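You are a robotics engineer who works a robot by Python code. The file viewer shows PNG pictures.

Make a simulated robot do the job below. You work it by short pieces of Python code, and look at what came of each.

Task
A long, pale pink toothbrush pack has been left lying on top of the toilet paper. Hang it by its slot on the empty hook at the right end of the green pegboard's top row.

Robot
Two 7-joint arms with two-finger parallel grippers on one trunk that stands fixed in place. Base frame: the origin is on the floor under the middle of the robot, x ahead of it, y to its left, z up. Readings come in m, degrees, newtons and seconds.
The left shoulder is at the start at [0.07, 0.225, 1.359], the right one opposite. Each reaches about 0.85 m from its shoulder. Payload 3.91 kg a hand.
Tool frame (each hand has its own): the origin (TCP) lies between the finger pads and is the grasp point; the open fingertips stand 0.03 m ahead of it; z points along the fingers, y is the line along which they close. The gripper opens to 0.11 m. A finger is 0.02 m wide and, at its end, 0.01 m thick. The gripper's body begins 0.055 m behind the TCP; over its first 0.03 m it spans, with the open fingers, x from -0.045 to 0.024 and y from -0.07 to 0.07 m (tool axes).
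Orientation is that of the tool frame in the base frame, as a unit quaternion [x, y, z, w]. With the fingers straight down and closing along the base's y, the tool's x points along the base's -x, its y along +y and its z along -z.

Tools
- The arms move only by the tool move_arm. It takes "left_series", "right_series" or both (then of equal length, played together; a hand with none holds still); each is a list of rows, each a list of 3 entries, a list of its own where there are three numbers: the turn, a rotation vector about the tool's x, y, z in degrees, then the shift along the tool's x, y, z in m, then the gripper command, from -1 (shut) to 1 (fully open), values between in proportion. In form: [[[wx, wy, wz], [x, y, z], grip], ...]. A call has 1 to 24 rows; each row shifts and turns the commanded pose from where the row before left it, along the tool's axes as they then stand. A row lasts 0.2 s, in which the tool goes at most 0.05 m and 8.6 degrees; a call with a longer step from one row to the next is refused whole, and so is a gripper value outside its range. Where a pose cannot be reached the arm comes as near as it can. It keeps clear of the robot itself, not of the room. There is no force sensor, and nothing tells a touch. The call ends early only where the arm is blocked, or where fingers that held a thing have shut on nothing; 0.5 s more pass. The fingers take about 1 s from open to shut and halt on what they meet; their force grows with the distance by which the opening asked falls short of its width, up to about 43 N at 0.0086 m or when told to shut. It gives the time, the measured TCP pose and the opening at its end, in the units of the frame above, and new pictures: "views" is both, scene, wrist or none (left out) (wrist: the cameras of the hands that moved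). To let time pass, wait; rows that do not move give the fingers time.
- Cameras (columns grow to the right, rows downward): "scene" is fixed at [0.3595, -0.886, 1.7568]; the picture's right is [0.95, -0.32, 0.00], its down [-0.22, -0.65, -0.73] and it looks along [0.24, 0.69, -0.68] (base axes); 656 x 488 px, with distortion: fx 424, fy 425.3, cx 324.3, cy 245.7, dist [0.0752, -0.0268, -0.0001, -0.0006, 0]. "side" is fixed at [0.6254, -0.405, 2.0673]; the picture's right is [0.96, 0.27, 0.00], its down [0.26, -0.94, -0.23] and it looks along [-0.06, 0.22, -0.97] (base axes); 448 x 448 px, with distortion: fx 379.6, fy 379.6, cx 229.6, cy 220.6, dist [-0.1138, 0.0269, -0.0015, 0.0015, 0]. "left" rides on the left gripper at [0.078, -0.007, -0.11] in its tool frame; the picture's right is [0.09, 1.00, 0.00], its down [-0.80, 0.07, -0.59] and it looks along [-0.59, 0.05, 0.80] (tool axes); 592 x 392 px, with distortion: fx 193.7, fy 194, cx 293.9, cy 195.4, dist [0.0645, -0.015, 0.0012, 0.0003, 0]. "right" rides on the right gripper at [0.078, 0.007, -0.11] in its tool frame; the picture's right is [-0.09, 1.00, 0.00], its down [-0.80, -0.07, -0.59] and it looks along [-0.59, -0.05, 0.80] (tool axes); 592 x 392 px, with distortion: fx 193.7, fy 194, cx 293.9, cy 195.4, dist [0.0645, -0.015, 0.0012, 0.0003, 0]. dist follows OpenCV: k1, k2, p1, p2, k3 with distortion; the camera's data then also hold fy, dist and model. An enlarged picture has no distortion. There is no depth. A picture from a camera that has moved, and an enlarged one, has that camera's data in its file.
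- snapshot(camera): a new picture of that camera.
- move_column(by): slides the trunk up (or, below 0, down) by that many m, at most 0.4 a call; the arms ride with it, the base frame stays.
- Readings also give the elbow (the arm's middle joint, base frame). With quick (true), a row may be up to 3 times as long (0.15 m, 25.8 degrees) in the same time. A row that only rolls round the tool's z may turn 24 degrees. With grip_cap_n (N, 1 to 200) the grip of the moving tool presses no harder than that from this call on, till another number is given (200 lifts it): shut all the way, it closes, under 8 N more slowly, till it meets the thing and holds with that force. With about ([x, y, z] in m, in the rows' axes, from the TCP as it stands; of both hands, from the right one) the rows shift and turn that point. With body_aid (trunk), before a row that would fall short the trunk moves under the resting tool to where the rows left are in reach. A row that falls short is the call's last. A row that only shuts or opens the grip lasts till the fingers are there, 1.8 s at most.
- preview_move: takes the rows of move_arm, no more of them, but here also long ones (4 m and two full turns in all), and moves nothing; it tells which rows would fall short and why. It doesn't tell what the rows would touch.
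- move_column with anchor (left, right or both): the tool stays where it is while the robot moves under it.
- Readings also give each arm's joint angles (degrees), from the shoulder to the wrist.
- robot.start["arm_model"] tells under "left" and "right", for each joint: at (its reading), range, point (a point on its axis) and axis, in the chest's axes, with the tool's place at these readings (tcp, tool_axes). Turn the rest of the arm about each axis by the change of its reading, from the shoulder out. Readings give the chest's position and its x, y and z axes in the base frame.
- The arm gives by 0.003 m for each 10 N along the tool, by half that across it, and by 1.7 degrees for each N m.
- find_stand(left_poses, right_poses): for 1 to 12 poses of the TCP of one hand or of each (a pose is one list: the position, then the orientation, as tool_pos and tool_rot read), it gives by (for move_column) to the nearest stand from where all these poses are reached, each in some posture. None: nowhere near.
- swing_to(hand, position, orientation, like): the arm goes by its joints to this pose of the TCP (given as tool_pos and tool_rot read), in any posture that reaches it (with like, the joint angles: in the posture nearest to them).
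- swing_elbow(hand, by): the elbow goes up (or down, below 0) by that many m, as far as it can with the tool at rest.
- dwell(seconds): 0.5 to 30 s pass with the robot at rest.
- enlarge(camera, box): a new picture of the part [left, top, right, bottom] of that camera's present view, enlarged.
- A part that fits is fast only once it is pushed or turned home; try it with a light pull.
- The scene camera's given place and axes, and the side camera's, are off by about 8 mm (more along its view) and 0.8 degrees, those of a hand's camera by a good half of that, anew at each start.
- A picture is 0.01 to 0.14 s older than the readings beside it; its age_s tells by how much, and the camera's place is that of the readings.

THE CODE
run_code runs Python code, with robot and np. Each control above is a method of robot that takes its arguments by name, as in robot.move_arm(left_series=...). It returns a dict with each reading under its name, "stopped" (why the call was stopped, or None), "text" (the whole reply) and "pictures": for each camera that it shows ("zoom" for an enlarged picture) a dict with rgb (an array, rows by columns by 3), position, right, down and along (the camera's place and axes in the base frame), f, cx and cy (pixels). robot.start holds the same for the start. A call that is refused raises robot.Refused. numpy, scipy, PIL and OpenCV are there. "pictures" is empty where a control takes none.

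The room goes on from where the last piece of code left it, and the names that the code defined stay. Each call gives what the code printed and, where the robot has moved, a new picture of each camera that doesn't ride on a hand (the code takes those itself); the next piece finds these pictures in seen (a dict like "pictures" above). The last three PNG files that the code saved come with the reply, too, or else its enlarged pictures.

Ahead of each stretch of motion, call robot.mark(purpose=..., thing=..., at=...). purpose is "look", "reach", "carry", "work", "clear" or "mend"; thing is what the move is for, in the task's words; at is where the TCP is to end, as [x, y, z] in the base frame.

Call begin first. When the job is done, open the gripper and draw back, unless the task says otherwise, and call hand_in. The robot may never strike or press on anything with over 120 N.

Request:
begin()

```text
The code runs in /workdir/runs/start0.
t: 0.0
left_tool_pos: [0.5592, 0.1347, 1.326]
left_tool_rot: [0.0, 1.0, 0.0, 0.0]
left_gripper_width: 0.1101
left_joint angles: [136.6, 10.7, -130.2, 69.2, -83.7, 51.9, 134.5]
left_elbow: [0.285, 0.2669, 1.5635]
right_tool_pos: [0.3788, -0.2316, 1.3854]
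right_tool_rot: [-0.002, 1.0, 0.0, 0.0]
right_gripper_width: 0.11
right_joint angles: [-5.6, 146.3, 38.9, 112.1, -82.7, 60.2, 140.2]
right_elbow: [0.1107, -0.382, 1.613]
trunk travel left (down, up): [-0.854, 0.086]
chest position: [0.0052, 0.0, 1.358]
chest axes: [[1.0, 0.0002, -0.0037], [-0.0002, 1.0, 0.0006], [0.0037, -0.0006, 1.0]]
at 0 s; pictures: scene, side
```

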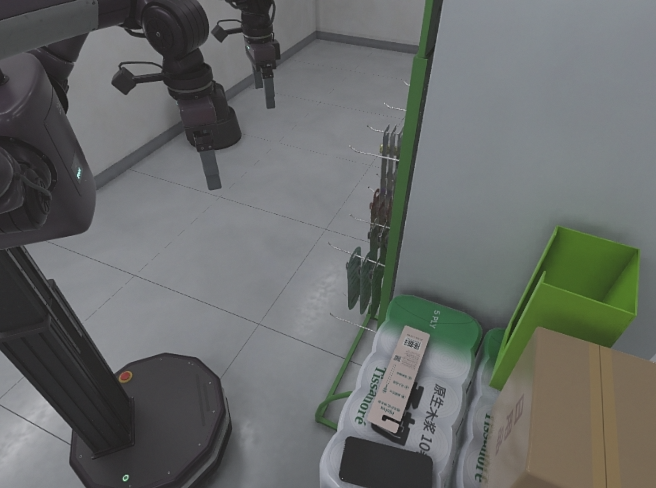

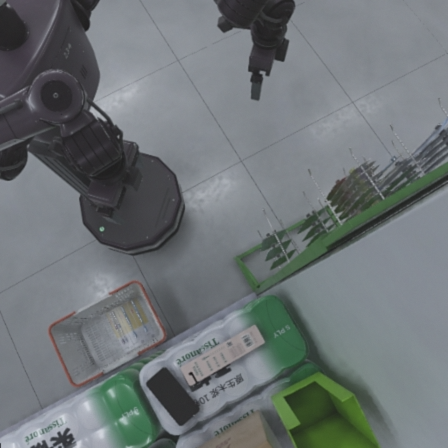

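```python
from PIL import Image
import json
print(robot.start.keys())
print(robot.start['arm_model'])
for k,v in robot.start['pictures'].items():
    print(k,{a:b for a,b in v.items() if a!='rgb'})
for c in ['left','right']:
    r=robot.snapshot(camera=c)
    p=r['pictures'][c]
    print({a:b for a,b in p.items() if a!='rgb'})
    Image.fromarray(p['rgb']).resize((1184,784),Image.LANCZOS).save(f'{c}0.png')
```

```text
dict_keys(['stopped', 'text', 't', 'left_tool_pos', 'left_tool_rot', 'left_gripper_width', 'left_joint angles', 'left_elbow', 'right_tool_pos', 'right_tool_rot', 'right_gripper_width', 'right_joint angles', 'right_elbow', 'trunk travel left (down, up)', 'chest position', 'chest axes', 'pictures', 'arm_model'])
{'left': {'at': [136.61, 10.7, -130.18, 69.15, -83.7, 51.86, 134.51], 'range': [[-66.0, 170.0], [-23.0, 147.0], [-147.0, 147.0], [2.0, 144.0], [-84.0, 84.0], [-115.0, 115.0], [-172.0, 172.0]], 'point': [[0.0649, 0.1559, 0.0003], [0.0649, 0.2259, 0.0003], [0.1254, 0.2426, 0.0648], [0.278, 0.2667, 0.2085], [0.5059, 0.0944, 0.207], [0.5476, 0.1364, 0.161], [0.5481, 0.1363, 0.106]], 'axis': [[0.0, -1.0, 0.0006], [-0.7292, 0.0004, 0.6843], [-0.6724, -0.1862, -0.7164], [0.4751, 0.6336, -0.6106], [-0.4264, -0.4412, -0.7897], [-0.7129, 0.7012, -0.0068], [-0.0085, 0.001, 1.0]], 'slides': [False, False, False, False, False, False, False], 'tcp': [0.5492, 0.1362, -0.029], 'tool_axes': [[-1.0, 0.0002, -0.0085], [0.0002, 1.0, -0.001], [0.0085, -0.001, -1.0]]}, 'right': {'at': [-5.59, 146.29, 38.93, 112.14, -82.74, 60.23, 140.25], 'range': [[-66.0, 170.0], [-23.0, 147.0], [-147.0, 147.0], [2.0, 144.0], [-84.0, 84.0], [-115.0, 115.0], [-172.0, 172.0]], 'point': [[0.0649, -0.1541, 0.0005], [0.0649, -0.2241, 0.0006], [0.0719, -0.274, 0.0752], [0.1044, -0.38, 0.2546],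 [0.3167, -0.1888, 0.2554], [0.367, -0.2304, 0.2185], [0.3674, -0.2304, 0.1635]], 'axis': [[0.0, -1.0, 0.0006], [-0.9956, 0.0001, 0.0936], [0.0779, -0.5544, 0.8286], [-0.5852, 0.6474, 0.4882], [0.3763, -0.3165, 0.8708], [0.6386, 0.7695, 0.0038], [0.0067, -0.0006, -1.0]], 'slides': [False, False, False, False, False, False, False], 'tcp': [0.3683, -0.2305, 0.0285], 'tool_axes': [[-1.0, -0.0012, -0.0067], [-0.0012, 1.0, -0.0006], [0.0067, -0.0006, -1.0]]}}
scene {'position': array([ 0.3595, -0.886 ,  1.7568]), 'right': array([ 0.9462, -0.3237,  0.    ]), 'down': array([-0.2211, -0.6463, -0.7304]), 'along': array([ 0.2364,  0.6911, -0.6831]), 'f': 424.0, 'cx': 324.3, 'cy': 245.7, 'fy': 425.3, 'dist': array([ 0.0752, -0.0268, -0.0001, -0.0006,  0.    ]), 'model': 'radial', 'age_s': 0.094}
right {'position': array([ 0.299 , -0.2261,  1.4929]), 'right': array([0.088 , 0.9961, 0.0013]), 'down': array([ 0.8008, -0.0715,  0.5946]), 'along': array([ 0.5923, -0.0513, -0.804 ]), 'f': 193.7, 'cx': 293.9, 'cy': 195.4, 'fy': 194.0, 'dist': array([ 0.0645, -0.015 ,  0.0012,  0.0003,  0.    ]), 'model': 'radial', 'age_s': 0.048}
left {'position': array([0.4813, 0.1287, 1.4351]), 'right': array([-8.740e-02,  9.961e-01, -7.000e-04]), 'down': array([0.8   , 0.0706, 0.5958]), 'along': array([ 0.5936,  0.0516, -0.8031]), 'f': 193.7, 'cx': 293.9, 'cy': 195.4, 'fy': 194.0, 'dist': array([ 0.0645, -0.015 ,  0.0012,  0.0003,  0.    ]), 'model': 'radial', 'age_s': 0.05}
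side {'position': array([ 0.6254, -0.405 ,  2.0673]), 'right': array([0.9632, 0.2687, 0.    ]), 'down': array([ 0.2614, -0.937 , -0.2316]), 'along': array([-0.0622,  0.2231, -0.9728]), 'f': 379.6, 'cx': 229.6, 'cy': 220.6, 'fy': 379.6, 'dist': array([-0.1138,  0.0269, -0.0015,  0.0015,  0.    ]), 'model': 'radial', 'age_s': 0.105}
{'position': array([0.4813, 0.1287, 1.4351]), 'right': array([-8.740e-02,  9.961e-01, -7.000e-04]), 'down': array([0.8   , 0.0706, 0.5958]), 'along': array([ 0.5936,  0.0516, -0.8031]), 'f': 193.7, 'cx': 293.9, 'cy': 195.4, 'fy': 194.0, 'dist': array([ 0.0645, -0.015 ,  0.0012,  0.0003,  0.    ]), 'model': 'radial', 'age_s': 0.05}
{'position': array([ 0.299 , -0.2261,  1.4929]), 'right': array([0.088 , 0.9961, 0.0013]), 'down': array([ 0.8008, -0.0715,  0.5946]), 'along': array([ 0.5923, -0.0513, -0.804 ]), 'f': 193.7, 'cx': 293.9, 'cy': 195.4, 'fy': 194.0, 'dist': array([ 0.0645, -0.015 ,  0.0012,  0.0003,  0.    ]), 'model': 'radial', 'age_s': 0.048}
at 0 s; pictures: left0.png, right0.png
```

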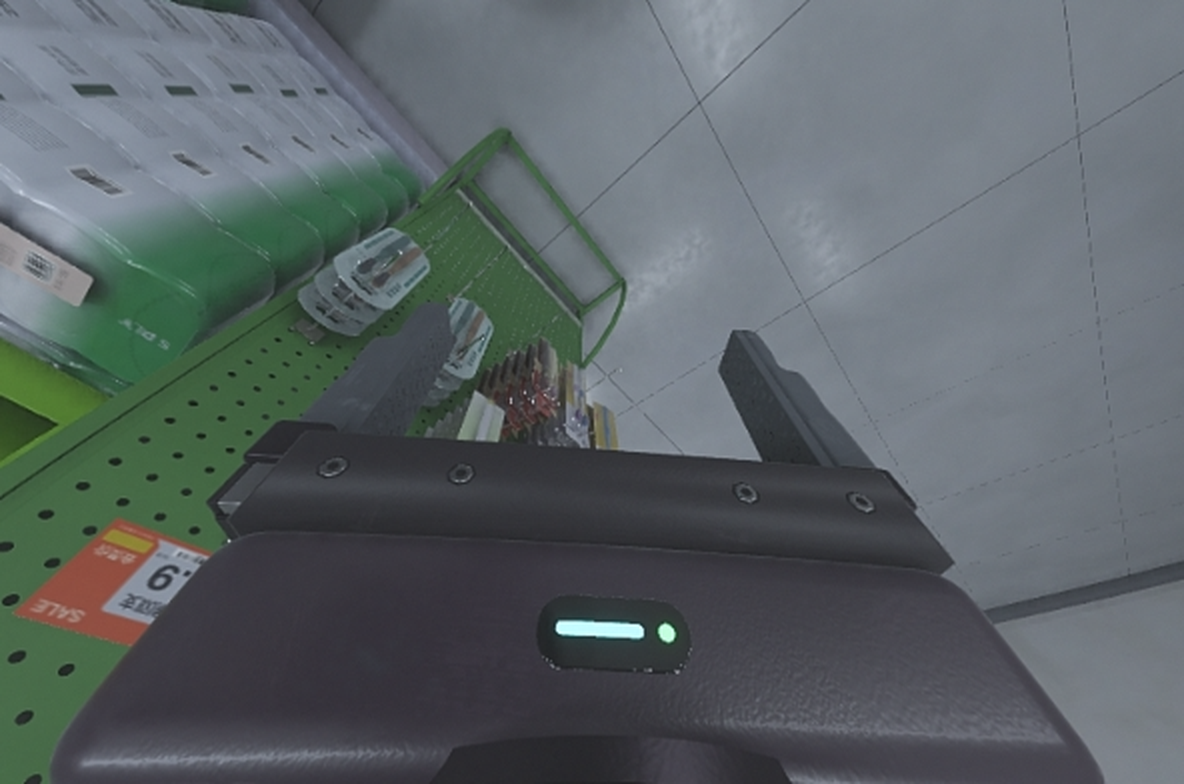

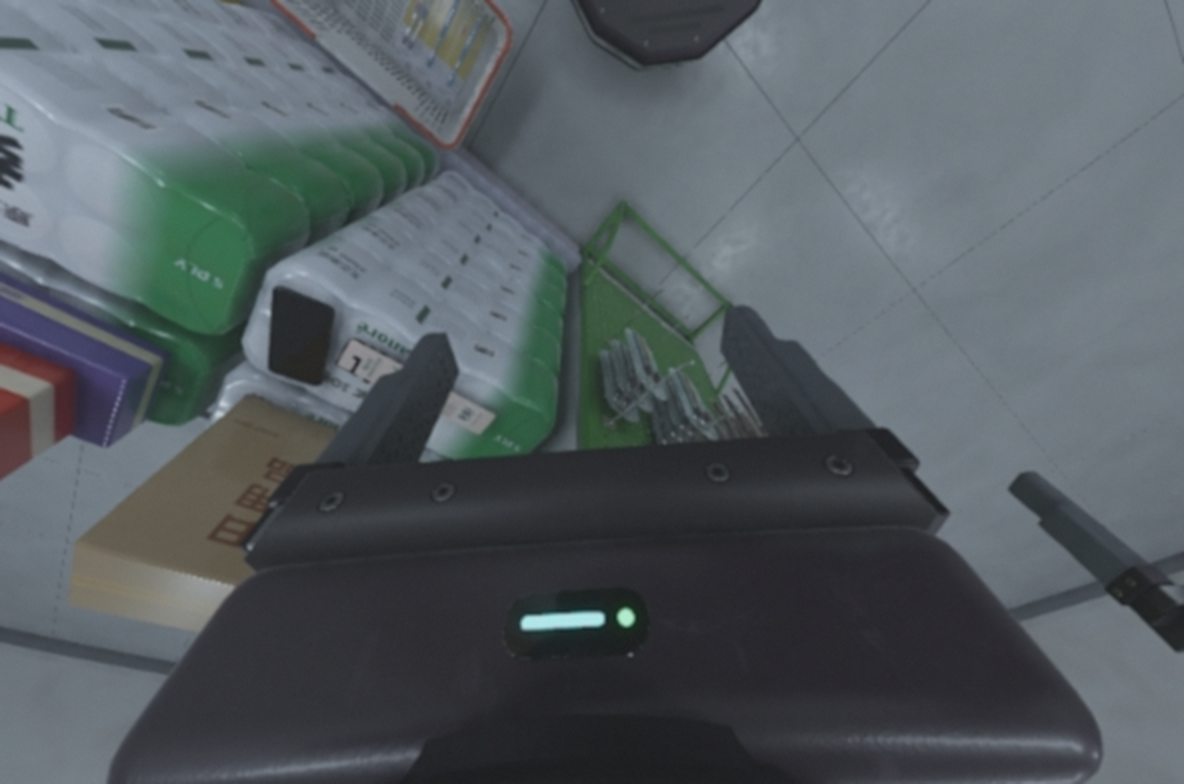

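```python
Z={}
def zoom(cam,box,name):
    r=robot.enlarge(camera=cam,box=box)
    p=r['pictures']['zoom']; Z[name]=p
    print(name,p['rgb'].shape,{a:b for a,b in p.items() if a!='rgb'})
    Image.fromarray(p['rgb']).save(name+'.png')
    return p
zoom('scene',[340,310,460,450],'s_pack')
zoom('side',[170,300,280,410],'d_pack')
zoom('scene',[300,40,460,240],'s_hooks')
```

```text
s_pack (489, 656, 3) {'position': array([ 0.3595, -0.886 ,  1.7568]), 'right': array([ 0.9462, -0.3237,  0.    ]), 'down': array([-0.2211, -0.6463, -0.7304]), 'along': array([ 0.2364,  0.6911, -0.6831]), 'f': 1512.6, 'cx': 60.1, 'cy': -226.7, 'age_s': 0.094}
d_pack (448, 448, 3) {'position': array([ 0.6254, -0.405 ,  2.0673]), 'right': array([0.9632, 0.2687, 0.    ]), 'down': array([ 0.2614, -0.937 , -0.2316]), 'along': array([-0.0622,  0.2231, -0.9728]), 'f': 1464.6, 'cx': 243.2, 'cy': -308.4, 'age_s': 0.105}
s_hooks (489, 656, 3) {'position': array([ 0.3595, -0.886 ,  1.7568]), 'right': array([ 0.9462, -0.3237,  0.    ]), 'down': array([-0.2211, -0.6463, -0.7304]), 'along': array([ 0.2364,  0.6911, -0.6831]), 'f': 1056.3, 'cx': 190.3, 'cy': 502.7, 'age_s': 0.094}
at 0 s; pictures: s_pack.png, d_pack.png, s_hooks.png
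```

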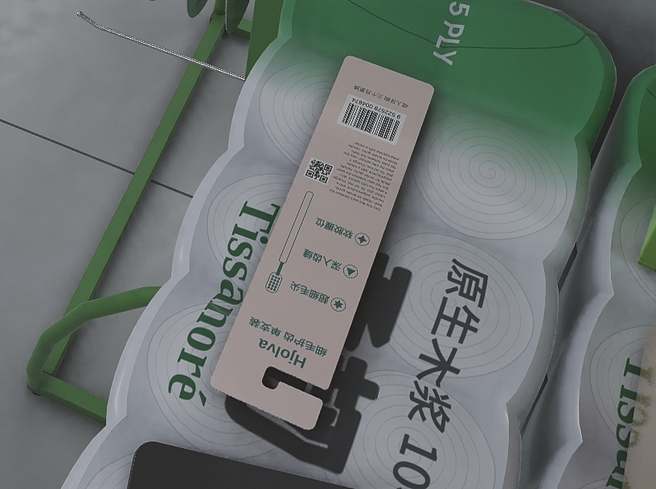

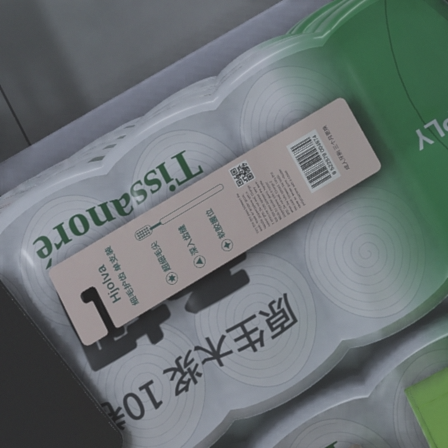

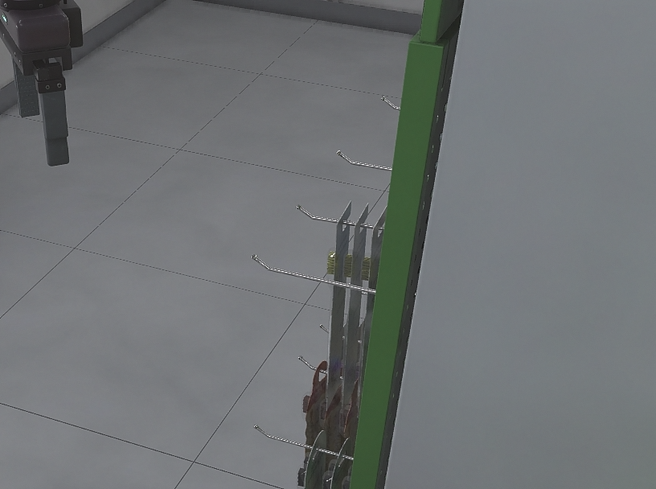

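```python
zoom('scene',[360,390,420,445],'s_slot')
zoom('side',[175,345,225,395],'d_slot')
zoom('side',[230,90,448,308],'d_hooks')
```

```text
s_slot (489, 656, 3) {'position': array([ 0.3595, -0.886 ,  1.7568]), 'right': array([ 0.9462, -0.3237,  0.    ]), 'down': array([-0.2211, -0.6463, -0.7304]), 'along': array([ 0.2364,  0.6911, -0.6831]), 'f': 3878.7, 'cx': -266.3, 'cy': -1301.8, 'age_s': 0.094}
d_slot (448, 448, 3) {'position': array([ 0.6254, -0.405 ,  2.0673]), 'right': array([0.9632, 0.2687, 0.    ]), 'down': array([ 0.2614, -0.937 , -0.2316]), 'along': array([-0.0622,  0.2231, -0.9728]), 'f': 3181.5, 'cx': 479.7, 'cy': -1057.1, 'age_s': 0.105}
d_hooks (448, 448, 3) {'position': array([ 0.6254, -0.405 ,  2.0673]), 'right': array([0.9632, 0.2687, 0.    ]), 'down': array([ 0.2614, -0.937 , -0.2316]), 'along': array([-0.0622,  0.2231, -0.9728]), 'f': 744.3, 'cx': -0.8, 'cy': 268.2, 'age_s': 0.105}
at 0 s; pictures: s_slot.png, d_slot.png, d_hooks.png
```

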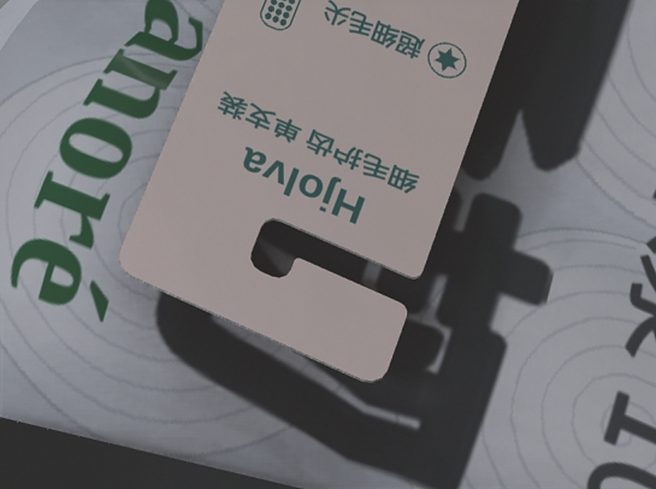

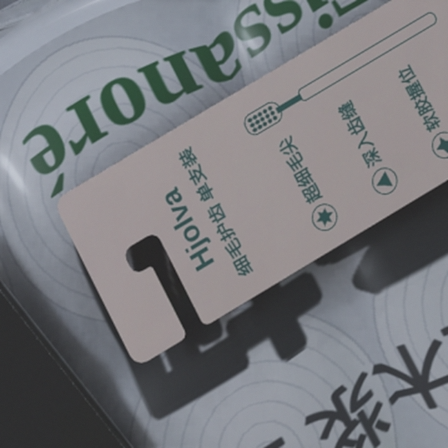

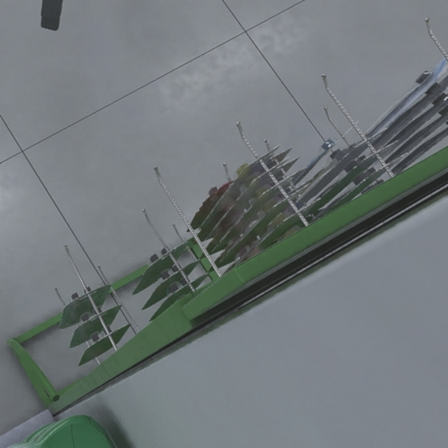

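```python
import cv2
from scipy.spatial.transform import Rotation as Rot
np.set_printoptions(precision=4,suppress=True)
def ray(p,uv):
    fx=p['f'];fy=p.get('fy',fx)
    if 'dist' in p and p['dist'] is not None:
        K=np.array([[fx,0,p['cx']],[0,fy,p['cy']],[0,0,1]])
        x,y=cv2.undistortPoints(np.array([[uv]],float),K,np.array(p['dist'],float))[0,0]
    else:
        x=(uv[0]-p['cx'])/fx;y=(uv[1]-p['cy'])/fy
    d=x*np.array(p['right'])+y*np.array(p['down'])+np.array(p['along'])
    return np.array(p['position']),d/np.linalg.norm(d)
def proj(p,X):
    d=np.array(X)-p['position']
    c=np.array([d@p['right'],d@p['down'],d@p['along']])
    fx=p['f'];fy=p.get('fy',fx)
    K=np.array([[fx,0,p['cx']],[0,fy,p['cy']],[0,0,1]])
    D=np.array(p['dist'],float) if 'dist' in p else np.zeros(5)
    return cv2.projectPoints(c[None],np.zeros(3),np.zeros(3),K,D)[0][0,0]
def tri(*obs):
    A=np.zeros((3,3));b=np.zeros(3);rs=[]
    for p,uv in obs:
        o,d=ray(p,uv);M=np.eye(3)-np.outer(d,d);A+=M;b+=M@o;rs.append((o,M))
    X=np.linalg.solve(A,b)
    return X,[round(float(np.linalg.norm(M@(X-o))),4) for o,M in rs]
def onz(p,uv,z):
    o,d=ray(p,uv);return o+d*(z-o[2])/d[2]
C=[]
for a,b in [((208,389),(47,268)),((315,432),(85,348)),((346,54),(343,96)),((437,85),(384,167))]:
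    X,e=tri((Z['s_pack'],a),(Z['d_pack'],b));print(X,e);C.append(X)
print([np.linalg.norm(C[i]-C[j]) for i,j in [(0,1),(2,3),(0,2),(1,3)]])
for a,b in zip([(253,257),(299,207),(338,152),(383,98)],[(156,169),(239,123),(324,77),(428,20)]):
    print(tri((Z['s_hooks'],a),(Z['d_hooks'],b)))
zoom('scene',[340,120,410,175],'s_h1')
zoom('side',[295,160,350,235],'d_h1')
zoom('left',[100,90,330,240],'l_h1')
```

```text
[ 0.5392 -0.5854  1.0148] [0.0013, 0.0013]
[ 0.5786 -0.6248  1.0219] [0.001, 0.001]
[ 0.7014 -0.422   1.0111] [0.0012, 0.0012]
[ 0.7409 -0.4602  1.0126] [0.0006, 0.0006]
[np.float64(0.05622665296367573), np.float64(0.05494780339254302), np.float64(0.23025899772551547), np.float64(0.23135831037810806)]
(array([ 0.7162, -0.0434,  1.2295]), [0.0038, 0.0038])
(array([0.8015, 0.0435, 1.2254]), [0.0032, 0.0032])
(array([0.8851, 0.1253, 1.2376]), [0.0053, 0.0053])
(array([0.9939, 0.2332, 1.2427]), [0.0055, 0.0055])
s_h1 (489, 656, 3) {'position': array([ 0.3595, -0.886 ,  1.7568]), 'right': array([ 0.9462, -0.3237,  0.    ]), 'down': array([-0.2211, -0.6463, -0.7304]), 'along': array([ 0.2364,  0.6911, -0.6831]), 'f': 3811.2, 'cx': -125.8, 'cy': 1119.4, 'age_s': 0.094}
d_h1 (448, 448, 3) {'position': array([ 0.6254, -0.405 ,  2.0673]), 'right': array([0.9632, 0.2687, 0.    ]), 'down': array([ 0.2614, -0.937 , -0.2316]), 'along': array([-0.0622,  0.2231, -0.9728]), 'f': 2238.3, 'cx': -329.0, 'cy': 361.5, 'age_s': 0.105}
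l_h1 (393, 592, 3) {'position': array([0.4813, 0.1287, 1.4351]), 'right': array([-0.0874,  0.9961, -0.0007]), 'down': array([0.8   , 0.0706, 0.5958]), 'along': array([ 0.5936,  0.0516, -0.8031]), 'f': 515.0, 'cx': 494.4, 'cy': 274.9, 'age_s': 0.05}
at 0 s; pictures: s_h1.png, d_h1.png, l_h1.png
```

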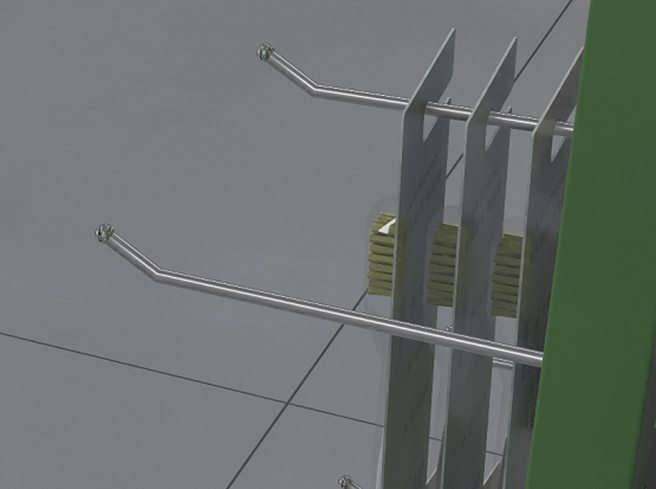

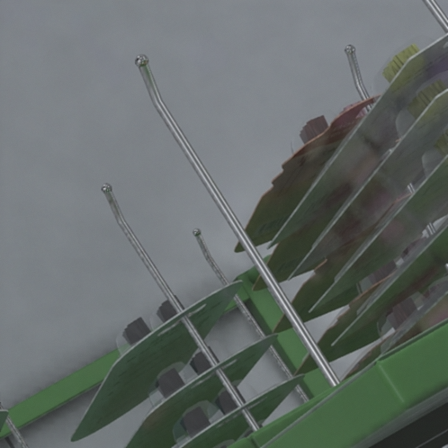

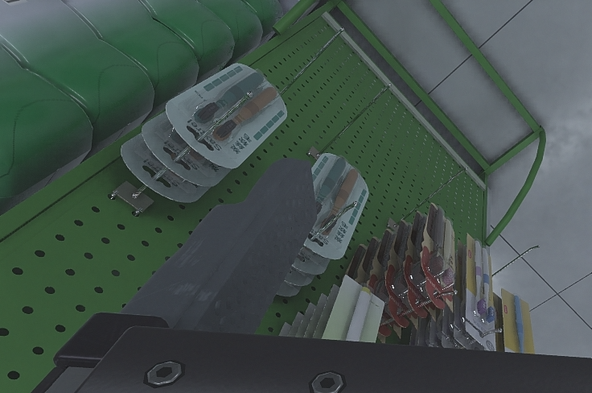

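```python
ball,e=tri((Z['s_h1'],(104,233)),(Z['d_h1'],(141.5,61)));print(ball,e)
bend,e=tri((Z['s_h1'],(158,274)),(Z['d_h1'],(159,106)));print(bend,e)
# shaft direction from two planes
def plane(p,a,b):
    o,d1=ray(p,a);_,d2=ray(p,b);n=np.cross(d1,d2);return o,n/np.linalg.norm(n)
o1,n1=plane(Z['s_h1'],(158,274),(543,358));o2,n2=plane(Z['d_h1'],(159,106),(336,384))
d=np.cross(n1,n2);d/=np.linalg.norm(d);print(d,np.degrees(np.arctan2(d[1],d[0])))
print('row2?',tri((Z['s_hooks'],(257,428)),(Z['d_hooks'],(144,211))))
S0=robot.start['pictures']
print('green',tri((S0['scene'],(329,244)),(Z['d_hooks'],(67,247))))
print('low',tri((S0['scene'],(331,314)),(Z['d_hooks'],(56,289))),tri((S0['scene'],(331,314)),(Z['d_hooks'],(99,267))))
for c in ['left','right']: print(c,proj(S0[c],ball))
zoom('scene',[300,190,420,350],'s_low')
zoom('scene',[330,0,480,130],'s_top')
zoom('left',[0,180,240,392],'l_sale')
```

```text
[ 0.7164 -0.0429  1.2293] [0.0029, 0.0029]
[ 0.7277 -0.0563  1.2221] [0.0035, 0.0035]
[-0.6868  0.7252 -0.0484] 133.44348990640066
row2? (array([ 0.7429, -0.0099,  0.9837]), [0.002, 0.002])
green (array([ 0.6448, -0.0948,  0.9764]), [0.0012, 0.0012])
low (array([ 0.6523, -0.095 ,  0.6703]), [0.0004, 0.0004]) (array([0.7162, 0.0237, 0.496 ]), [0.0183, 0.0183])
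left [165.4304 231.3938]
right [390.3486 268.0461]
s_low (489, 656, 3) {'position': array([ 0.3595, -0.886 ,  1.7568]), 'right': array([ 0.9462, -0.3237,  0.    ]), 'down': array([-0.2211, -0.6463, -0.7304]), 'along': array([ 0.2364,  0.6911, -0.6831]), 'f': 1304.4, 'cx': 218.6, 'cy': 170.3, 'age_s': 0.094}
s_top (489, 656, 3) {'position': array([ 0.3595, -0.886 ,  1.7568]), 'right': array([ 0.9462, -0.3237,  0.    ]), 'down': array([-0.2211, -0.6463, -0.7304]), 'along': array([ 0.2364,  0.6911, -0.6831]), 'f': 1644.3, 'cx': 19.1, 'cy': 929.7, 'age_s': 0.094}
l_sale (393, 592, 3) {'position': array([0.4813, 0.1287, 1.4351]), 'right': array([-0.0874,  0.9961, -0.0007]), 'down': array([0.8   , 0.0706, 0.5958]), 'along': array([ 0.5936,  0.0516, -0.8031]), 'f': 376.9, 'cx': 554.2, 'cy': 29.7, 'age_s': 0.05}
at 0 s; pictures: s_low.png, s_top.png, l_sale.png
```

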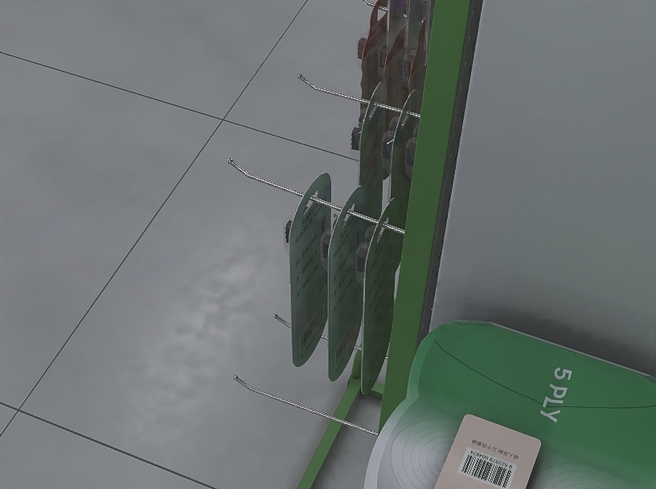

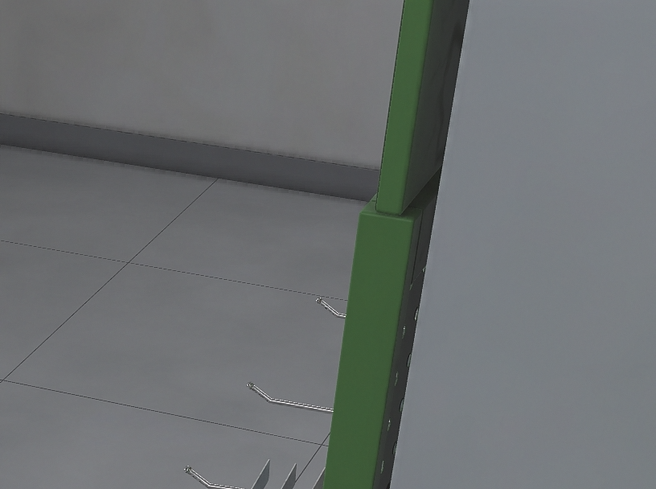

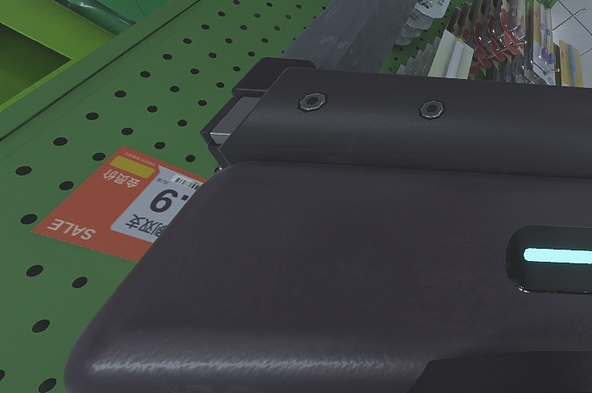

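```python
from scipy.optimize import least_squares
AM=robot.start['arm_model']
def fk(side,q,chest=None,axes=None,full=False):
    m=AM[side]
    chest=np.array(robot.start['chest position'] if chest is None else chest)
    A=np.array(robot.start['chest axes'] if axes is None else axes).T
    R=np.eye(3);t=np.zeros(3);pts=[]
    for i in range(7):
        a=np.array(m['axis'][i]);a/=np.linalg.norm(a);p=np.array(m['point'][i])
        pts.append(chest+A@(R@p+t))
        Ri=Rot.from_rotvec(a*np.radians(q[i]-m['at'][i])).as_matrix()
        t=R@(p-Ri@p)+t;R=R@Ri
    P=chest+A@(R@np.array(m['tcp'])+t);RR=A@R@np.array(m['tool_axes']).T
    return (P,RR,pts) if full else (P,RR)
def frame(x,z):
    z=np.array(z,float);z/=np.linalg.norm(z);x=np.array(x,float);x=x-z*(x@z);x/=np.linalg.norm(x)
    return np.c_[x,np.cross(z,x),z]
def quat(R): return Rot.from_matrix(R).as_quat()
def ik(side,P,R,q0,dz=0,w=0.0):
    rg=np.array(AM[side]['range']);ch=np.array(robot.start['chest position'])+[0,0,dz]
    def f(q):
        p,r=fk(side,q,ch)
        return np.r_[(p-P)*1000,Rot.from_matrix(r@R.T).as_rotvec()*200,w*(q-q0)]
    s=least_squares(f,np.clip(q0,rg[:,0]+.01,rg[:,1]-.01),bounds=(rg[:,0],rg[:,1]),max_nfev=60)
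    return s.x,np.linalg.norm(s.fun[:6])
top=(C[0]+C[1])/2;bot=(C[2]+C[3])/2
u=(top-bot)/np.linalg.norm(top-bot);print(u,top,bot)
g=top-u*0.095
Rp=frame(u,[0,0,-1]);Pp=g+[0,0,0.021]
hd=np.array([0.7071,-0.7071,0])
Rh=frame([0,0,1],hd);Ph0=ball-hd*0.06-[0,0,0.078];Ph1=ball+hd*0.05-[0,0,0.09]
print(Pp,Ph0,Ph1)
pose=lambda P,R:[float(v) for v in np.r_[P,quat(R)]]
for ps in ([pose(Pp,Rp)],[pose(Ph0,Rh)],[pose(Ph1,Rh)],[pose(Pp,Rp),pose(Ph0,Rh),pose(Ph1,Rh)]):
    print(robot.find_stand(right_poses=ps)['text'])
print(robot.find_stand(left_poses=[pose(Ph0,Rh),pose(Ph1,Rh)])['text'])
print(robot.find_stand(left_poses=[pose(Pp,Rp)])['text'])
```

```text
[-0.7032 -0.7105  0.028 ] [ 0.5589 -0.6051  1.0183] [ 0.7211 -0.4411  1.0119]
[ 0.6257 -0.5376  1.0367] [ 0.674  -0.0005  1.1513] [ 0.7518 -0.0783  1.1393]
by: None
by: 0.0
by: -0.2
by: None
by: -0.2
by: None
at 0 s; pictures: scene, side
```

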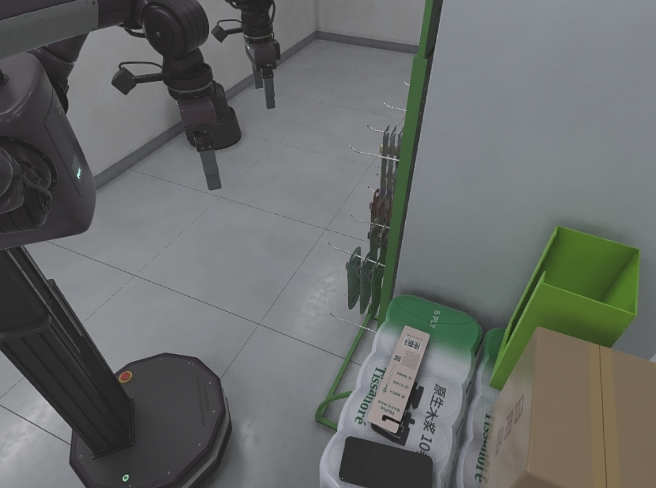

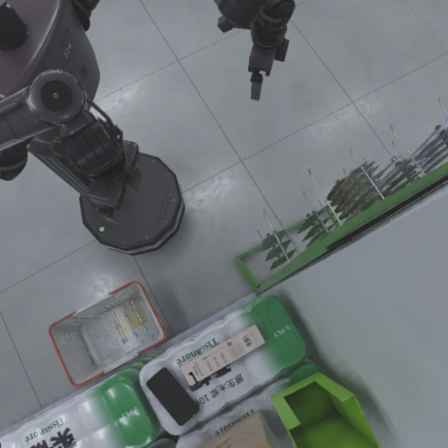

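```python
import time
rng=np.random.default_rng(0)
qR=np.array(robot.start['right_joint angles'])
RG=np.array(AM['right']['range'])
def multi(side,P,R,dz,n=6):
    out=[]
    for k in range(n):
        q0=qR if k==0 else rng.uniform(RG[:,0],RG[:,1])
        q,e=ik(side,P,R,q0,dz);out.append((round(e,1),np.round(q)))
    return out
t0=time.time()
for dz in [0,-0.1,-0.2]:
    print(dz)
    for o in multi('right',Pp,Rp,dz,5):print('  ',o)
print(time.time()-t0)
for dz in [-0.1,-0.2]:
    print('hang',dz)
    for o in multi('right',Ph1,Rh,dz,6):print('  ',o)
```

```text
0
   (np.float64(42.6), array([-66., 147.,  -2.,  57., -13.,  45.,  93.]))
   (np.float64(17.3), array([  87.,   29., -147.,   14.,  -57.,   53.,   51.]))
   (np.float64(128.2), array([ 79.,  18., 147.,   2., -84., 115.,  32.]))
   (np.float64(0.0), array([  76.,   25.,   12.,    3.,   31.,  -78., -103.]))
   (np.float64(42.6), array([-66., 147.,  -2.,  57., -13.,  45.,  93.]))
-0.1
   (np.float64(19.9), array([-66., 147.,   9.,  43., -38.,  59.,  72.]))
   (np.float64(81.3), array([ 86.,  20., 147.,   2., -84., 115.,  30.]))
   (np.float64(113.2), array([ -66.,  147.,  -31.,   30.,   81.,   67., -172.]))
   (np.float64(113.2), array([ -66.,  147.,  -31.,   30.,   81.,   67., -172.]))
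   (np.float64(20.9), array([  99.,   30., -147.,   18.,  -72.,   51.,   40.]))
-0.2
   (np.float64(33.1), array([-59., 147.,  17.,  39., -62.,  57.,  52.]))
   (np.float64(0.0), array([  75.,   29.,    4.,   35.,    9., -112.,  -82.]))
   (np.float64(0.0), array([  95.,   25.,   -9.,    3.,   44., -100., -115.]))
   (np.float64(33.6), array([ 111.,   30., -147.,   20.,  -83.,   48.,   32.]))
   (np.float64(352.9), array([ 170.,  141., -147.,  121.,   84., -115.,  172.]))
0.7135899066925049
hang -0.1
   (np.float64(162.5), array([-66., 147.,  55.,  99., -25., -65., -38.]))
   (np.float64(162.5), array([-66., 147.,  55.,  99., -25., -65., -38.]))
   (np.float64(370.5), array([  65.,  -10.,  147.,    2.,   84., -115.,  172.]))
   (np.float64(0.0), array([ 81.,  -2., -99.,  44.,   5., -93., -83.]))
   (np.float64(151.5), array([  87.,  -23.,  110.,    2.,   84.,  109., -172.]))
   (np.float64(35.0), array([ 54., -23., -30.,  42.,  75., -15., 172.]))
hang -0.2
   (np.float64(142.9), array([-66., 147.,  64.,  96., -28., -68., -46.]))
   (np.float64(0.0), array([  87.,   -1.,  -95.,   47.,   25.,  -94., -109.]))
   (np.float64(22.3), array([ 68., -23., -37.,  35.,  80., -29., 172.]))
   (np.float64(68.5), array([ 81., -23.,  88.,   2., -34.,  67.,  66.]))
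   (np.float64(0.0), array([  79.,  -18.,  -81.,   20.,   67.,  -72., -153.]))
   (np.float64(68.5), array([ 81., -23.,  88.,   2., -34.,  67.,  66.]))
at 0 s; pictures: none, as the robot has not moved
```

```python
def zq(cam,box,name):
    r=robot.enlarge(camera=cam,box=[int(round(b)) for b in box]);Z[name]=r['pictures']['zoom'];return Z[name]
def projN(p,X):
    d=X-p['position'];c=np.stack([d@p['right'],d@p['down'],d@p['along']],-1)
    x=c[...,0]/c[...,2];y=c[...,1]/c[...,2]
    if 'dist' in p:
        k1,k2,p1,p2,k3=p['dist'];r2=x*x+y*y;k=1+k1*r2+k2*r2*r2
        x,y=x*k+2*p1*x*y+p2*(r2+2*x*x),y*k+p1*(r2+2*y*y)+2*p2*x*y
    return np.stack([x*p['f']+p['cx'],y*p.get('fy',p['f'])+p['cy']],-1)
def warp(p,O,a,b,ra,rb,res):
    A,B=np.meshgrid(np.arange(ra[0],ra[1],res),np.arange(rb[0],rb[1],res))
    uv=projN(p,O+A[...,None]*a+B[...,None]*b).astype(np.float32)
    return cv2.remap(p['rgb'],uv[...,0],uv[...,1],cv2.INTER_CUBIC)
uh=np.array([u[0],u[1],0]);uh/=np.linalg.norm(uh);wv=np.cross([0,0,1],uh)  # wv: away from robot
cen=(top+bot)/2
def around(cam,X,half):
    c=proj(S0[cam],X);return zq(cam,[c[0]-half,c[1]-half,c[0]+half,c[1]+half],'tmp')
def match(X,r=0.010):
    p1=around('scene',X,40);p2=around('side',X,36);res=0.0002
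    for it in range(2):
        I2=cv2.cvtColor(warp(p2,X,uh,wv,(-r,r),(-r,r),res),cv2.COLOR_RGB2GRAY)
        m=0.02
        I1=cv2.cvtColor(warp(p1,X,uh,wv,(-r-m,r+m),(-r-m,r+m),res),cv2.COLOR_RGB2GRAY)
        s=cv2.matchTemplate(I1,I2,cv2.TM_CCOEFF_NORMED);_,mx,_,loc=cv2.minMaxLoc(s)
        X1=X+(loc[0]*res-m)*uh+(loc[1]*res-m)*wv
        Y,e=tri((p1,projN(p1,X1)),(p2,projN(p2,X)))
        X=onz(p2,projN(p2,X),Y[2])
    return Y,e,mx
print(wv,cen)
for a,b,z in [(0.1,0,1.018),(0.075,0.01,1.018),(0.075,-0.01,1.018),(0.045,0.013,1.016),(0.045,-0.014,1.016),(0.0,0.014,1.015),(-0.025,-0.014,1.014),(-0.04,0.01,1.014),(-0.075,-0.012,1.013),(-0.075,0.012,1.013),
              (0.105,-0.042,1.0),(0.08,-0.042,1.0),(0.05,-0.042,1.0),(0.03,-0.042,1.0),(0.0,-0.042,1.0),(-0.06,-0.045,1.0),(0.1,0.075,1),(0.06,0.075,1),(0.03,0.075,1),(0,0.075,1),(-0.06,0.05,1)]:
    X=cen+a*uh+b*wv;X[2]=z
    Y,e,mx=match(X);print(a,b,'->',round((Y-cen)@uh,4),round((Y-cen)@wv,4),round(Y[2],4),e,round(mx,2))
```

```text
[ 0.7108 -0.7034  0.    ] [ 0.64   -0.5231  1.0151]
0.1 0 -> 0.0995 0.0003 1.0199 [0.0005, 0.0005] 0.99
0.075 0.01 -> 0.0747 0.0102 1.0192 [0.0003, 0.0003] 0.91
0.075 -0.01 -> 0.0747 -0.0097 1.0188 [0.0004, 0.0004] 0.91
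0.045 0.013 -> 0.0446 0.013 1.018 [0.0002, 0.0002] 0.89
0.045 -0.014 -> 0.0447 -0.0139 1.0174 [0.0002, 0.0002] 0.9
0.0 0.014 -> -0.0002 0.0137 1.0165 [0.0001, 0.0001] 0.9
-0.025 -0.014 -> -0.0251 -0.0143 1.0145 [0.0002, 0.0002] 0.88
-0.04 0.01 -> -0.04 0.0095 1.0147 [0.0004, 0.0004] 0.81
-0.075 -0.012 -> -0.075 -0.0125 1.0131 [0.0005, 0.0005] 0.91
-0.075 0.012 -> -0.075 0.0114 1.0134 [0.0006, 0.0006] 0.82
0.105 -0.042 -> 0.1043 -0.0413 1.0023 [0.0008, 0.0008] 0.96
0.08 -0.042 -> 0.0795 -0.0415 1.0017 [0.0006, 0.0006] 0.94
0.05 -0.042 -> 0.05 -0.0415 0.9983 [0.0004, 0.0004] 0.78
0.03 -0.042 -> 0.0297 -0.0418 1.0012 [0.0003, 0.0003] 0.91
0.0 -0.042 -> -0.0003 -0.042 1.002 [0.0001, 0.0001] 0.96
-0.06 -0.045 -> -0.06 -0.0454 1.001 [0.0004, 0.0004] 0.93
0.1 0.075 -> 0.0989 0.0744 1.0057 [0.0003, 0.0003] 0.99
0.06 0.075 -> 0.0596 0.0747 1.0025 [0.0001, 0.0001] 0.71
0.03 0.075 -> 0.0295 0.0741 1.0044 [0.0002, 0.0002] 0.97
0 0.075 -> -0.0003 0.0738 1.0049 [0.0004, 0.0004] 0.96
-0.06 0.05 -> -0.06 0.0489 1.0033 [0.0006, 0.0006] 0.94
at 0 s; pictures: 062_zoom.png, 063_zoom.png, 064_zoom.png
```

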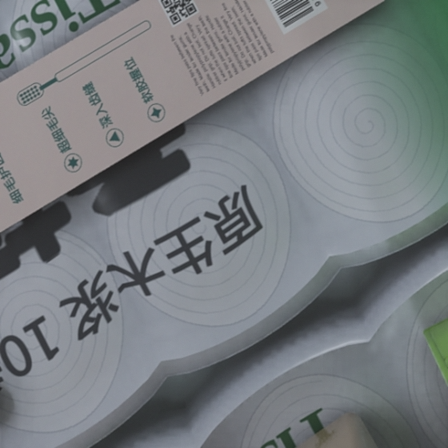

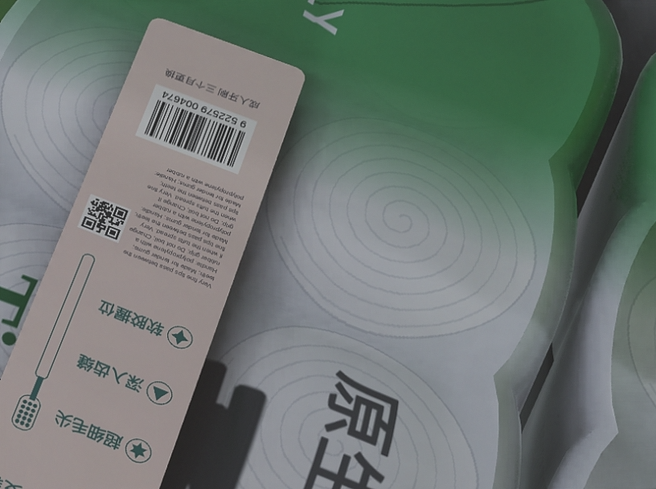

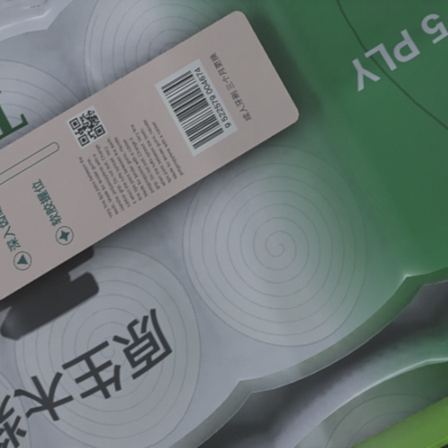

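```python
def pickpose(a,pitch,roll,depth=0.021):
    # pitch>0: fingers point toward the pack's bottom end (hand body over the slot end); roll>0: fingers point away from robot
    g=cen+a*uh;g[2]=1.016+0.037*a
    R=frame(uh,[0,0,-1])
    R=Rot.from_rotvec(uh*np.radians(roll)).as_matrix()@R@Rot.from_rotvec([0,-np.radians(pitch),0]).as_matrix()
    return g-R[:,2]*depth,R
print(pickpose(0.02,20,5))
for a in [0.0,0.02,0.045]:
  for pitch in [-10,0,10,20,30,40]:
    row=[]
    for roll in [0,3,6,9,12]:
        P,R=pickpose(a,pitch,roll)
        eA=min((round(ik('right',P,R,qR,dz)[1]),dz) for dz in [0,-0.05,-0.1,-0.15,-0.2])
        eB=min((round(ik('right',P,R,np.array([90,30,-120,20,-60,55,45.]),dz)[1]),dz) for dz in [0,-0.05,-0.1,-0.15,-0.2])
        row.append(f"r{roll}: {robot.find_stand(right_poses=[pose(P,R)])['by']} A{eA} B{eB}")
    print(a,pitch,' | '.join(row))
```

```text
(array([ 0.6197, -0.5412,  1.0364]), array([[-0.6398, -0.7081,  0.2988],
       [-0.6889,  0.7008,  0.1855],
       [-0.3407, -0.0872, -0.9361]]))
0.0 -10 r0: None A(49, -0.1) B(35, -0.05) | r3: None A(42, -0.1) B(27, -0.05) | r6: None A(36, -0.15) B(19, -0.05) | r9: -0.1 A(29, -0.15) B(12, -0.05) | r12: -0.1 A(22, -0.15) B(4, -0.05)
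0.0 0 r0: None A(27, -0.1) B(21, -0.05) | r3: None A(21, -0.1) B(13, -0.05) | r6: -0.1 A(14, -0.1) B(5, -0.05) | r9: -0.1 A(8, -0.1) B(0, -0.1) | r12: -0.1 A(2, -0.1) B(0, -0.15)
0.0 10 r0: None A(0, -0.2) B(6, 0) | r3: -0.1 A(0, -0.1) B(0, -0.05) | r6: -0.1 A(0, -0.15) B(0, -0.15) | r9: -0.1 A(0, -0.2) B(0, -0.2) | r12: -0.1 A(0, -0.2) B(0, -0.2)
0.0 20 r0: -0.1 A(0, -0.2) B(0, -0.1) | r3: -0.1 A(0, -0.2) B(0, -0.15) | r6: -0.1 A(0, -0.2) B(0, -0.2) | r9: -0.1 A(0, -0.2) B(0, -0.2) | r12: -0.1 A(0, -0.2) B(0, -0.2)
0.0 30 r0: -0.1 A(0, -0.2) B(0, -0.2) | r3: -0.1 A(0, -0.2) B(0, -0.2) | r6: -0.1 A(0, -0.2) B(0, -0.2) | r9: -0.1 A(0, -0.2) B(0, -0.2) | r12: -0.1 A(0, -0.2) B(0, -0.2)
0.0 40 r0: -0.1 A(0, -0.2) B(0, -0.2) | r3: -0.1 A(0, -0.2) B(0, -0.2) | r6: -0.1 A(0, -0.2) B(0, -0.2) | r9: -0.2 A(0, -0.2) B(0, -0.2) | r12: -0.2 A(0, -0.2) B(0, -0.2)
0.02 -10 r0: None A(42, -0.1) B(31, -0.05) | r3: None A(35, -0.1) B(23, -0.05) | r6: None A(29, -0.15) B(15, -0.05) | r9: -0.1 A(22, -0.15) B(7, -0.05) | r12: -0.1 A(15, -0.15) B(0, -0.05)
0.02 0 r0: None A(20, -0.1) B(17, 0) | r3: -0.1 A(14, -0.1) B(9, 0) | r6: -0.1 A(8, -0.1) B(1, -0.05) | r9: -0.1 A(1, -0.1) B(0, -0.1) | r12: -0.1 A(0, -0.15) B(0, -0.2)
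0.02 10 r0: None A(0, -0.2) B(4, 0) | r3: -0.1 A(0, -0.15) B(0, -0.05) | r6: -0.1 A(0, -0.2) B(0, -0.15) | r9: -0.1 A(0, -0.2) B(0, -0.2) | r12: -0.1 A(0, -0.2) B(0, -0.2)
0.02 20 r0: -0.1 A(0, -0.2) B(0, -0.1) | r3: -0.1 A(0, -0.2) B(0, -0.15) | r6: -0.1 A(0, -0.2) B(0, -0.2) | r9: -0.1 A(0, -0.2) B(0, -0.2) | r12: -0.1 A(0, -0.2) B(0, -0.2)
0.02 30 r0: -0.1 A(0, -0.2) B(0, -0.15) | r3: -0.1 A(0, -0.2) B(0, -0.2) | r6: -0.1 A(0, -0.2) B(0, -0.2) | r9: -0.1 A(0, -0.2) B(0, -0.2) | r12: -0.1 A(0, -0.2) B(0, -0.2)
0.02 40 r0: -0.1 A(0, -0.2) B(0, -0.2) | r3: -0.1 A(0, -0.2) B(0, -0.2) | r6: -0.1 A(0, -0.2) B(0, -0.2) | r9: -0.1 A(0, -0.2) B(0, -0.2) | r12: -0.2 A(0, -0.2) B(0, -0.2)
0.045 -10 r0: None A(34, -0.1) B(27, -0.05) | r3: None A(27, -0.1) B(18, -0.05) | r6: -0.1 A(20, -0.1) B(10, -0.05) | r9: -0.1 A(14, -0.15) B(2, -0.05) | r12: -0.1 A(7, -0.15) B(0, -0.15)
0.045 0 r0: None A(11, -0.1) B(14, 0) | r3: -0.1 A(5, -0.1) B(5, 0) | r6: -0.1 A(0, -0.1) B(0, -0.05) | r9: -0.1 A(0, -0.15) B(0, -0.15) | r12: -0.1 A(0, -0.2) B(0, -0.2)
0.045 10 r0: -0.1 A(0, -0.2) B(1, 0) | r3: -0.1 A(0, -0.2) B(0, -0.1) | r6: -0.1 A(0, -0.2) B(0, -0.15) | r9: -0.1 A(0, -0.2) B(0, -0.2) | r12: -0.1 A(0, -0.2) B(0, -0.2)
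0.045 20 r0: -0.1 A(0, -0.2) B(0, -0.1) | r3: -0.1 A(0, -0.2) B(0, -0.15) | r6: -0.1 A(0, -0.2) B(0, -0.2) | r9: -0.1 A(0, -0.2) B(0, -0.2) | r12: -0.1 A(0, -0.2) B(0, -0.2)
0.045 30 r0: -0.1 A(0, -0.2) B(0, -0.15) | r3: -0.1 A(0, -0.2) B(0, -0.2) | r6: -0.1 A(0, -0.2) B(0, -0.2) | r9: -0.1 A(0, -0.2) B(0, -0.2) | r12: -0.1 A(0, -0.2) B(0, -0.2)
0.045 40 r0: -0.1 A(0, -0.2) B(0, -0.2) | r3: -0.1 A(0, -0.2) B(0, -0.2) | r6: -0.1 A(0, -0.2) B(0, -0.2) | r9: -0.1 A(0, -0.2) B(0, -0.2) | r12: -0.2 A(0, -0.2) B(0, -0.2)
at 0 s; pictures: scene, side
```

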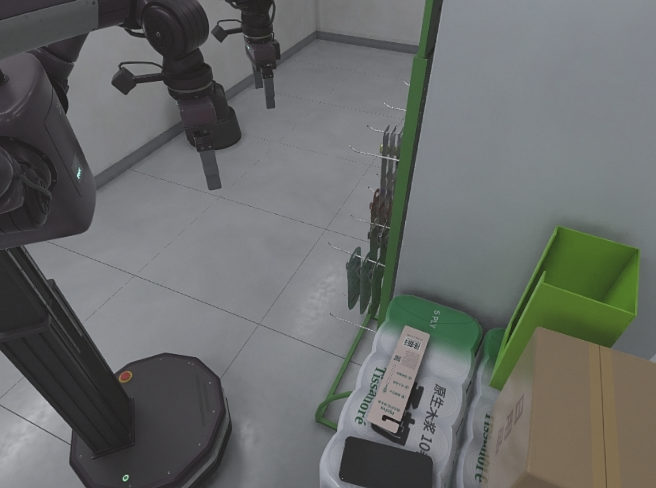

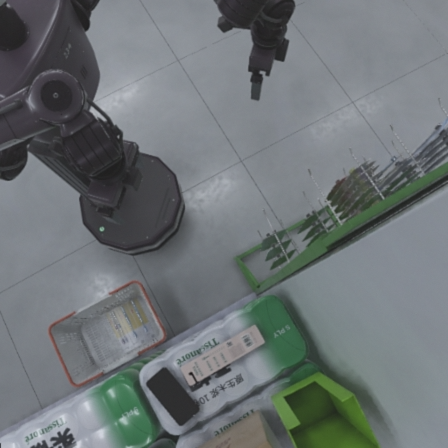

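```python
print('bin',tri((S0['scene'],(557,227)),(S0['side'],(355,394))),tri((S0['scene'],(540,283)),(S0['side'],(288,431))))
print('box',tri((S0['scene'],(539,327)),(S0['right'],(38,271))))
print('box low',tri((S0['side'],(259,411)),(S0['right'],(125,197))))
print('board top corner',tri((Z['s_top'],(360,215)),(Z['d_hooks'],(183,306))))
def margin(q): return np.min(np.minimum(q-RG[:,0],RG[:,1]-q))
def family(P,R,dz,q0,j=2,vals=range(-145,-20,15)):
    ch=np.array(robot.start['chest position'])+[0,0,dz]
    for v in vals:
        def f(q):
            p,r=fk('right',q,ch)
            return np.r_[(p-P)*1000,Rot.from_matrix(r@R.T).as_rotvec()*200,(q[j]-v)]
        qq=np.array(q0,float);qq[j]=v
        s=least_squares(f,qq,bounds=(RG[:,0],RG[:,1]),max_nfev=80)
        if np.linalg.norm(s.fun)<1: print('   ',np.round(s.x),round(margin(s.x)),fk('right',s.x,ch,full=True)[2][3])
def hangpose(s,pitch,yaw=0,a=0.02,dzs=0,depth=0.021):
    h=Rot.from_rotvec([0,0,np.radians(yaw)]).apply(hd)
    R=frame([0,0,1],h)@Rot.from_rotvec([0,-np.radians(pitch),0]).as_matrix()
    g=ball+hd*s+[0,0,dzs-(0.098-a)]
    return g-R[:,2]*depth,R
for dz in [-0.08,-0.15]:
    print('pick',dz);P,R=pickpose(0.02,24,2);family(P,R,dz,[90,30,-120,20,-60,55,45])
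    print('pre',dz);family(P-0.08*R[:,2],R,dz,[90,30,-120,20,-60,55,45])
    for s in [-0.04,0.06]:
        print('hang',s,dz);P,R=hangpose(s,24);family(P,R,dz,[87,-1,-95,47,25,-80,-109])
```

```text
bin (array([ 0.9044, -0.4963,  1.2895]), [0.0027, 0.0027]) (array([ 0.7914, -0.5943,  1.2946]), [0.0039, 0.0039])
box (array([ 0.631 , -0.6987,  1.3199]), [0.0651, 0.0651])
box low (array([ 0.681 , -0.6806,  1.0397]), [0.0983, 0.0983])
board top corner (array([ 0.7287, -0.2643,  1.5048]), [0.0052, 0.0052])
pick -0.08
    [ 107.   48. -145.   40.  -42.   54.   58.] 2 [ 0.2741 -0.4399  1.3247]
    [  99.   45. -130.   28.  -59.   51.   41.] 17 [ 0.2908 -0.4268  1.3019]
pre -0.08
    [  99.   36. -145.    5.  -76.   73.   24.] 2 [ 0.3188 -0.3917  1.2989]
hang -0.04 -0.08
    [  77.   -7.  -85.   54.   38. -107. -120.] 8 [ 0.3575 -0.1658  1.2121]
    [  74.   -5.  -70.   59.   -9. -107.  -83.] 8 [ 0.357  -0.1786  1.2008]
    [  75.  -13.  -55.   45.  -60. -108.  -41.] 7 [ 0.3522 -0.1404  1.2166]
hang 0.06 -0.08
    [ 76.  -1. -70.  49.  -2. -94. -93.] 21 [ 0.3624 -0.1975  1.213 ]
pick -0.15
    [  97.   33. -145.    5.  -71.   73.   31.] 2 [ 0.3275 -0.3785  1.2252]
pre -0.15
hang -0.04 -0.15
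    [  84.  -10.  -85.   51.   48. -111. -134.] 4 [ 0.3612 -0.1545  1.1796]
    [  80.   -6.  -70.   59.    4. -110. -100.] 5 [ 0.3633 -0.1761  1.162 ]
    [  78.  -10.  -55.   54.  -38. -111.  -67.] 4 [ 0.3591 -0.1572  1.1592]
hang 0.06 -0.15
    [  81.   -4.  -70.   46.   24.  -96. -121.] 19 [ 0.3651 -0.1837  1.1666]
at 0 s; pictures: none, as the robot has not moved
```

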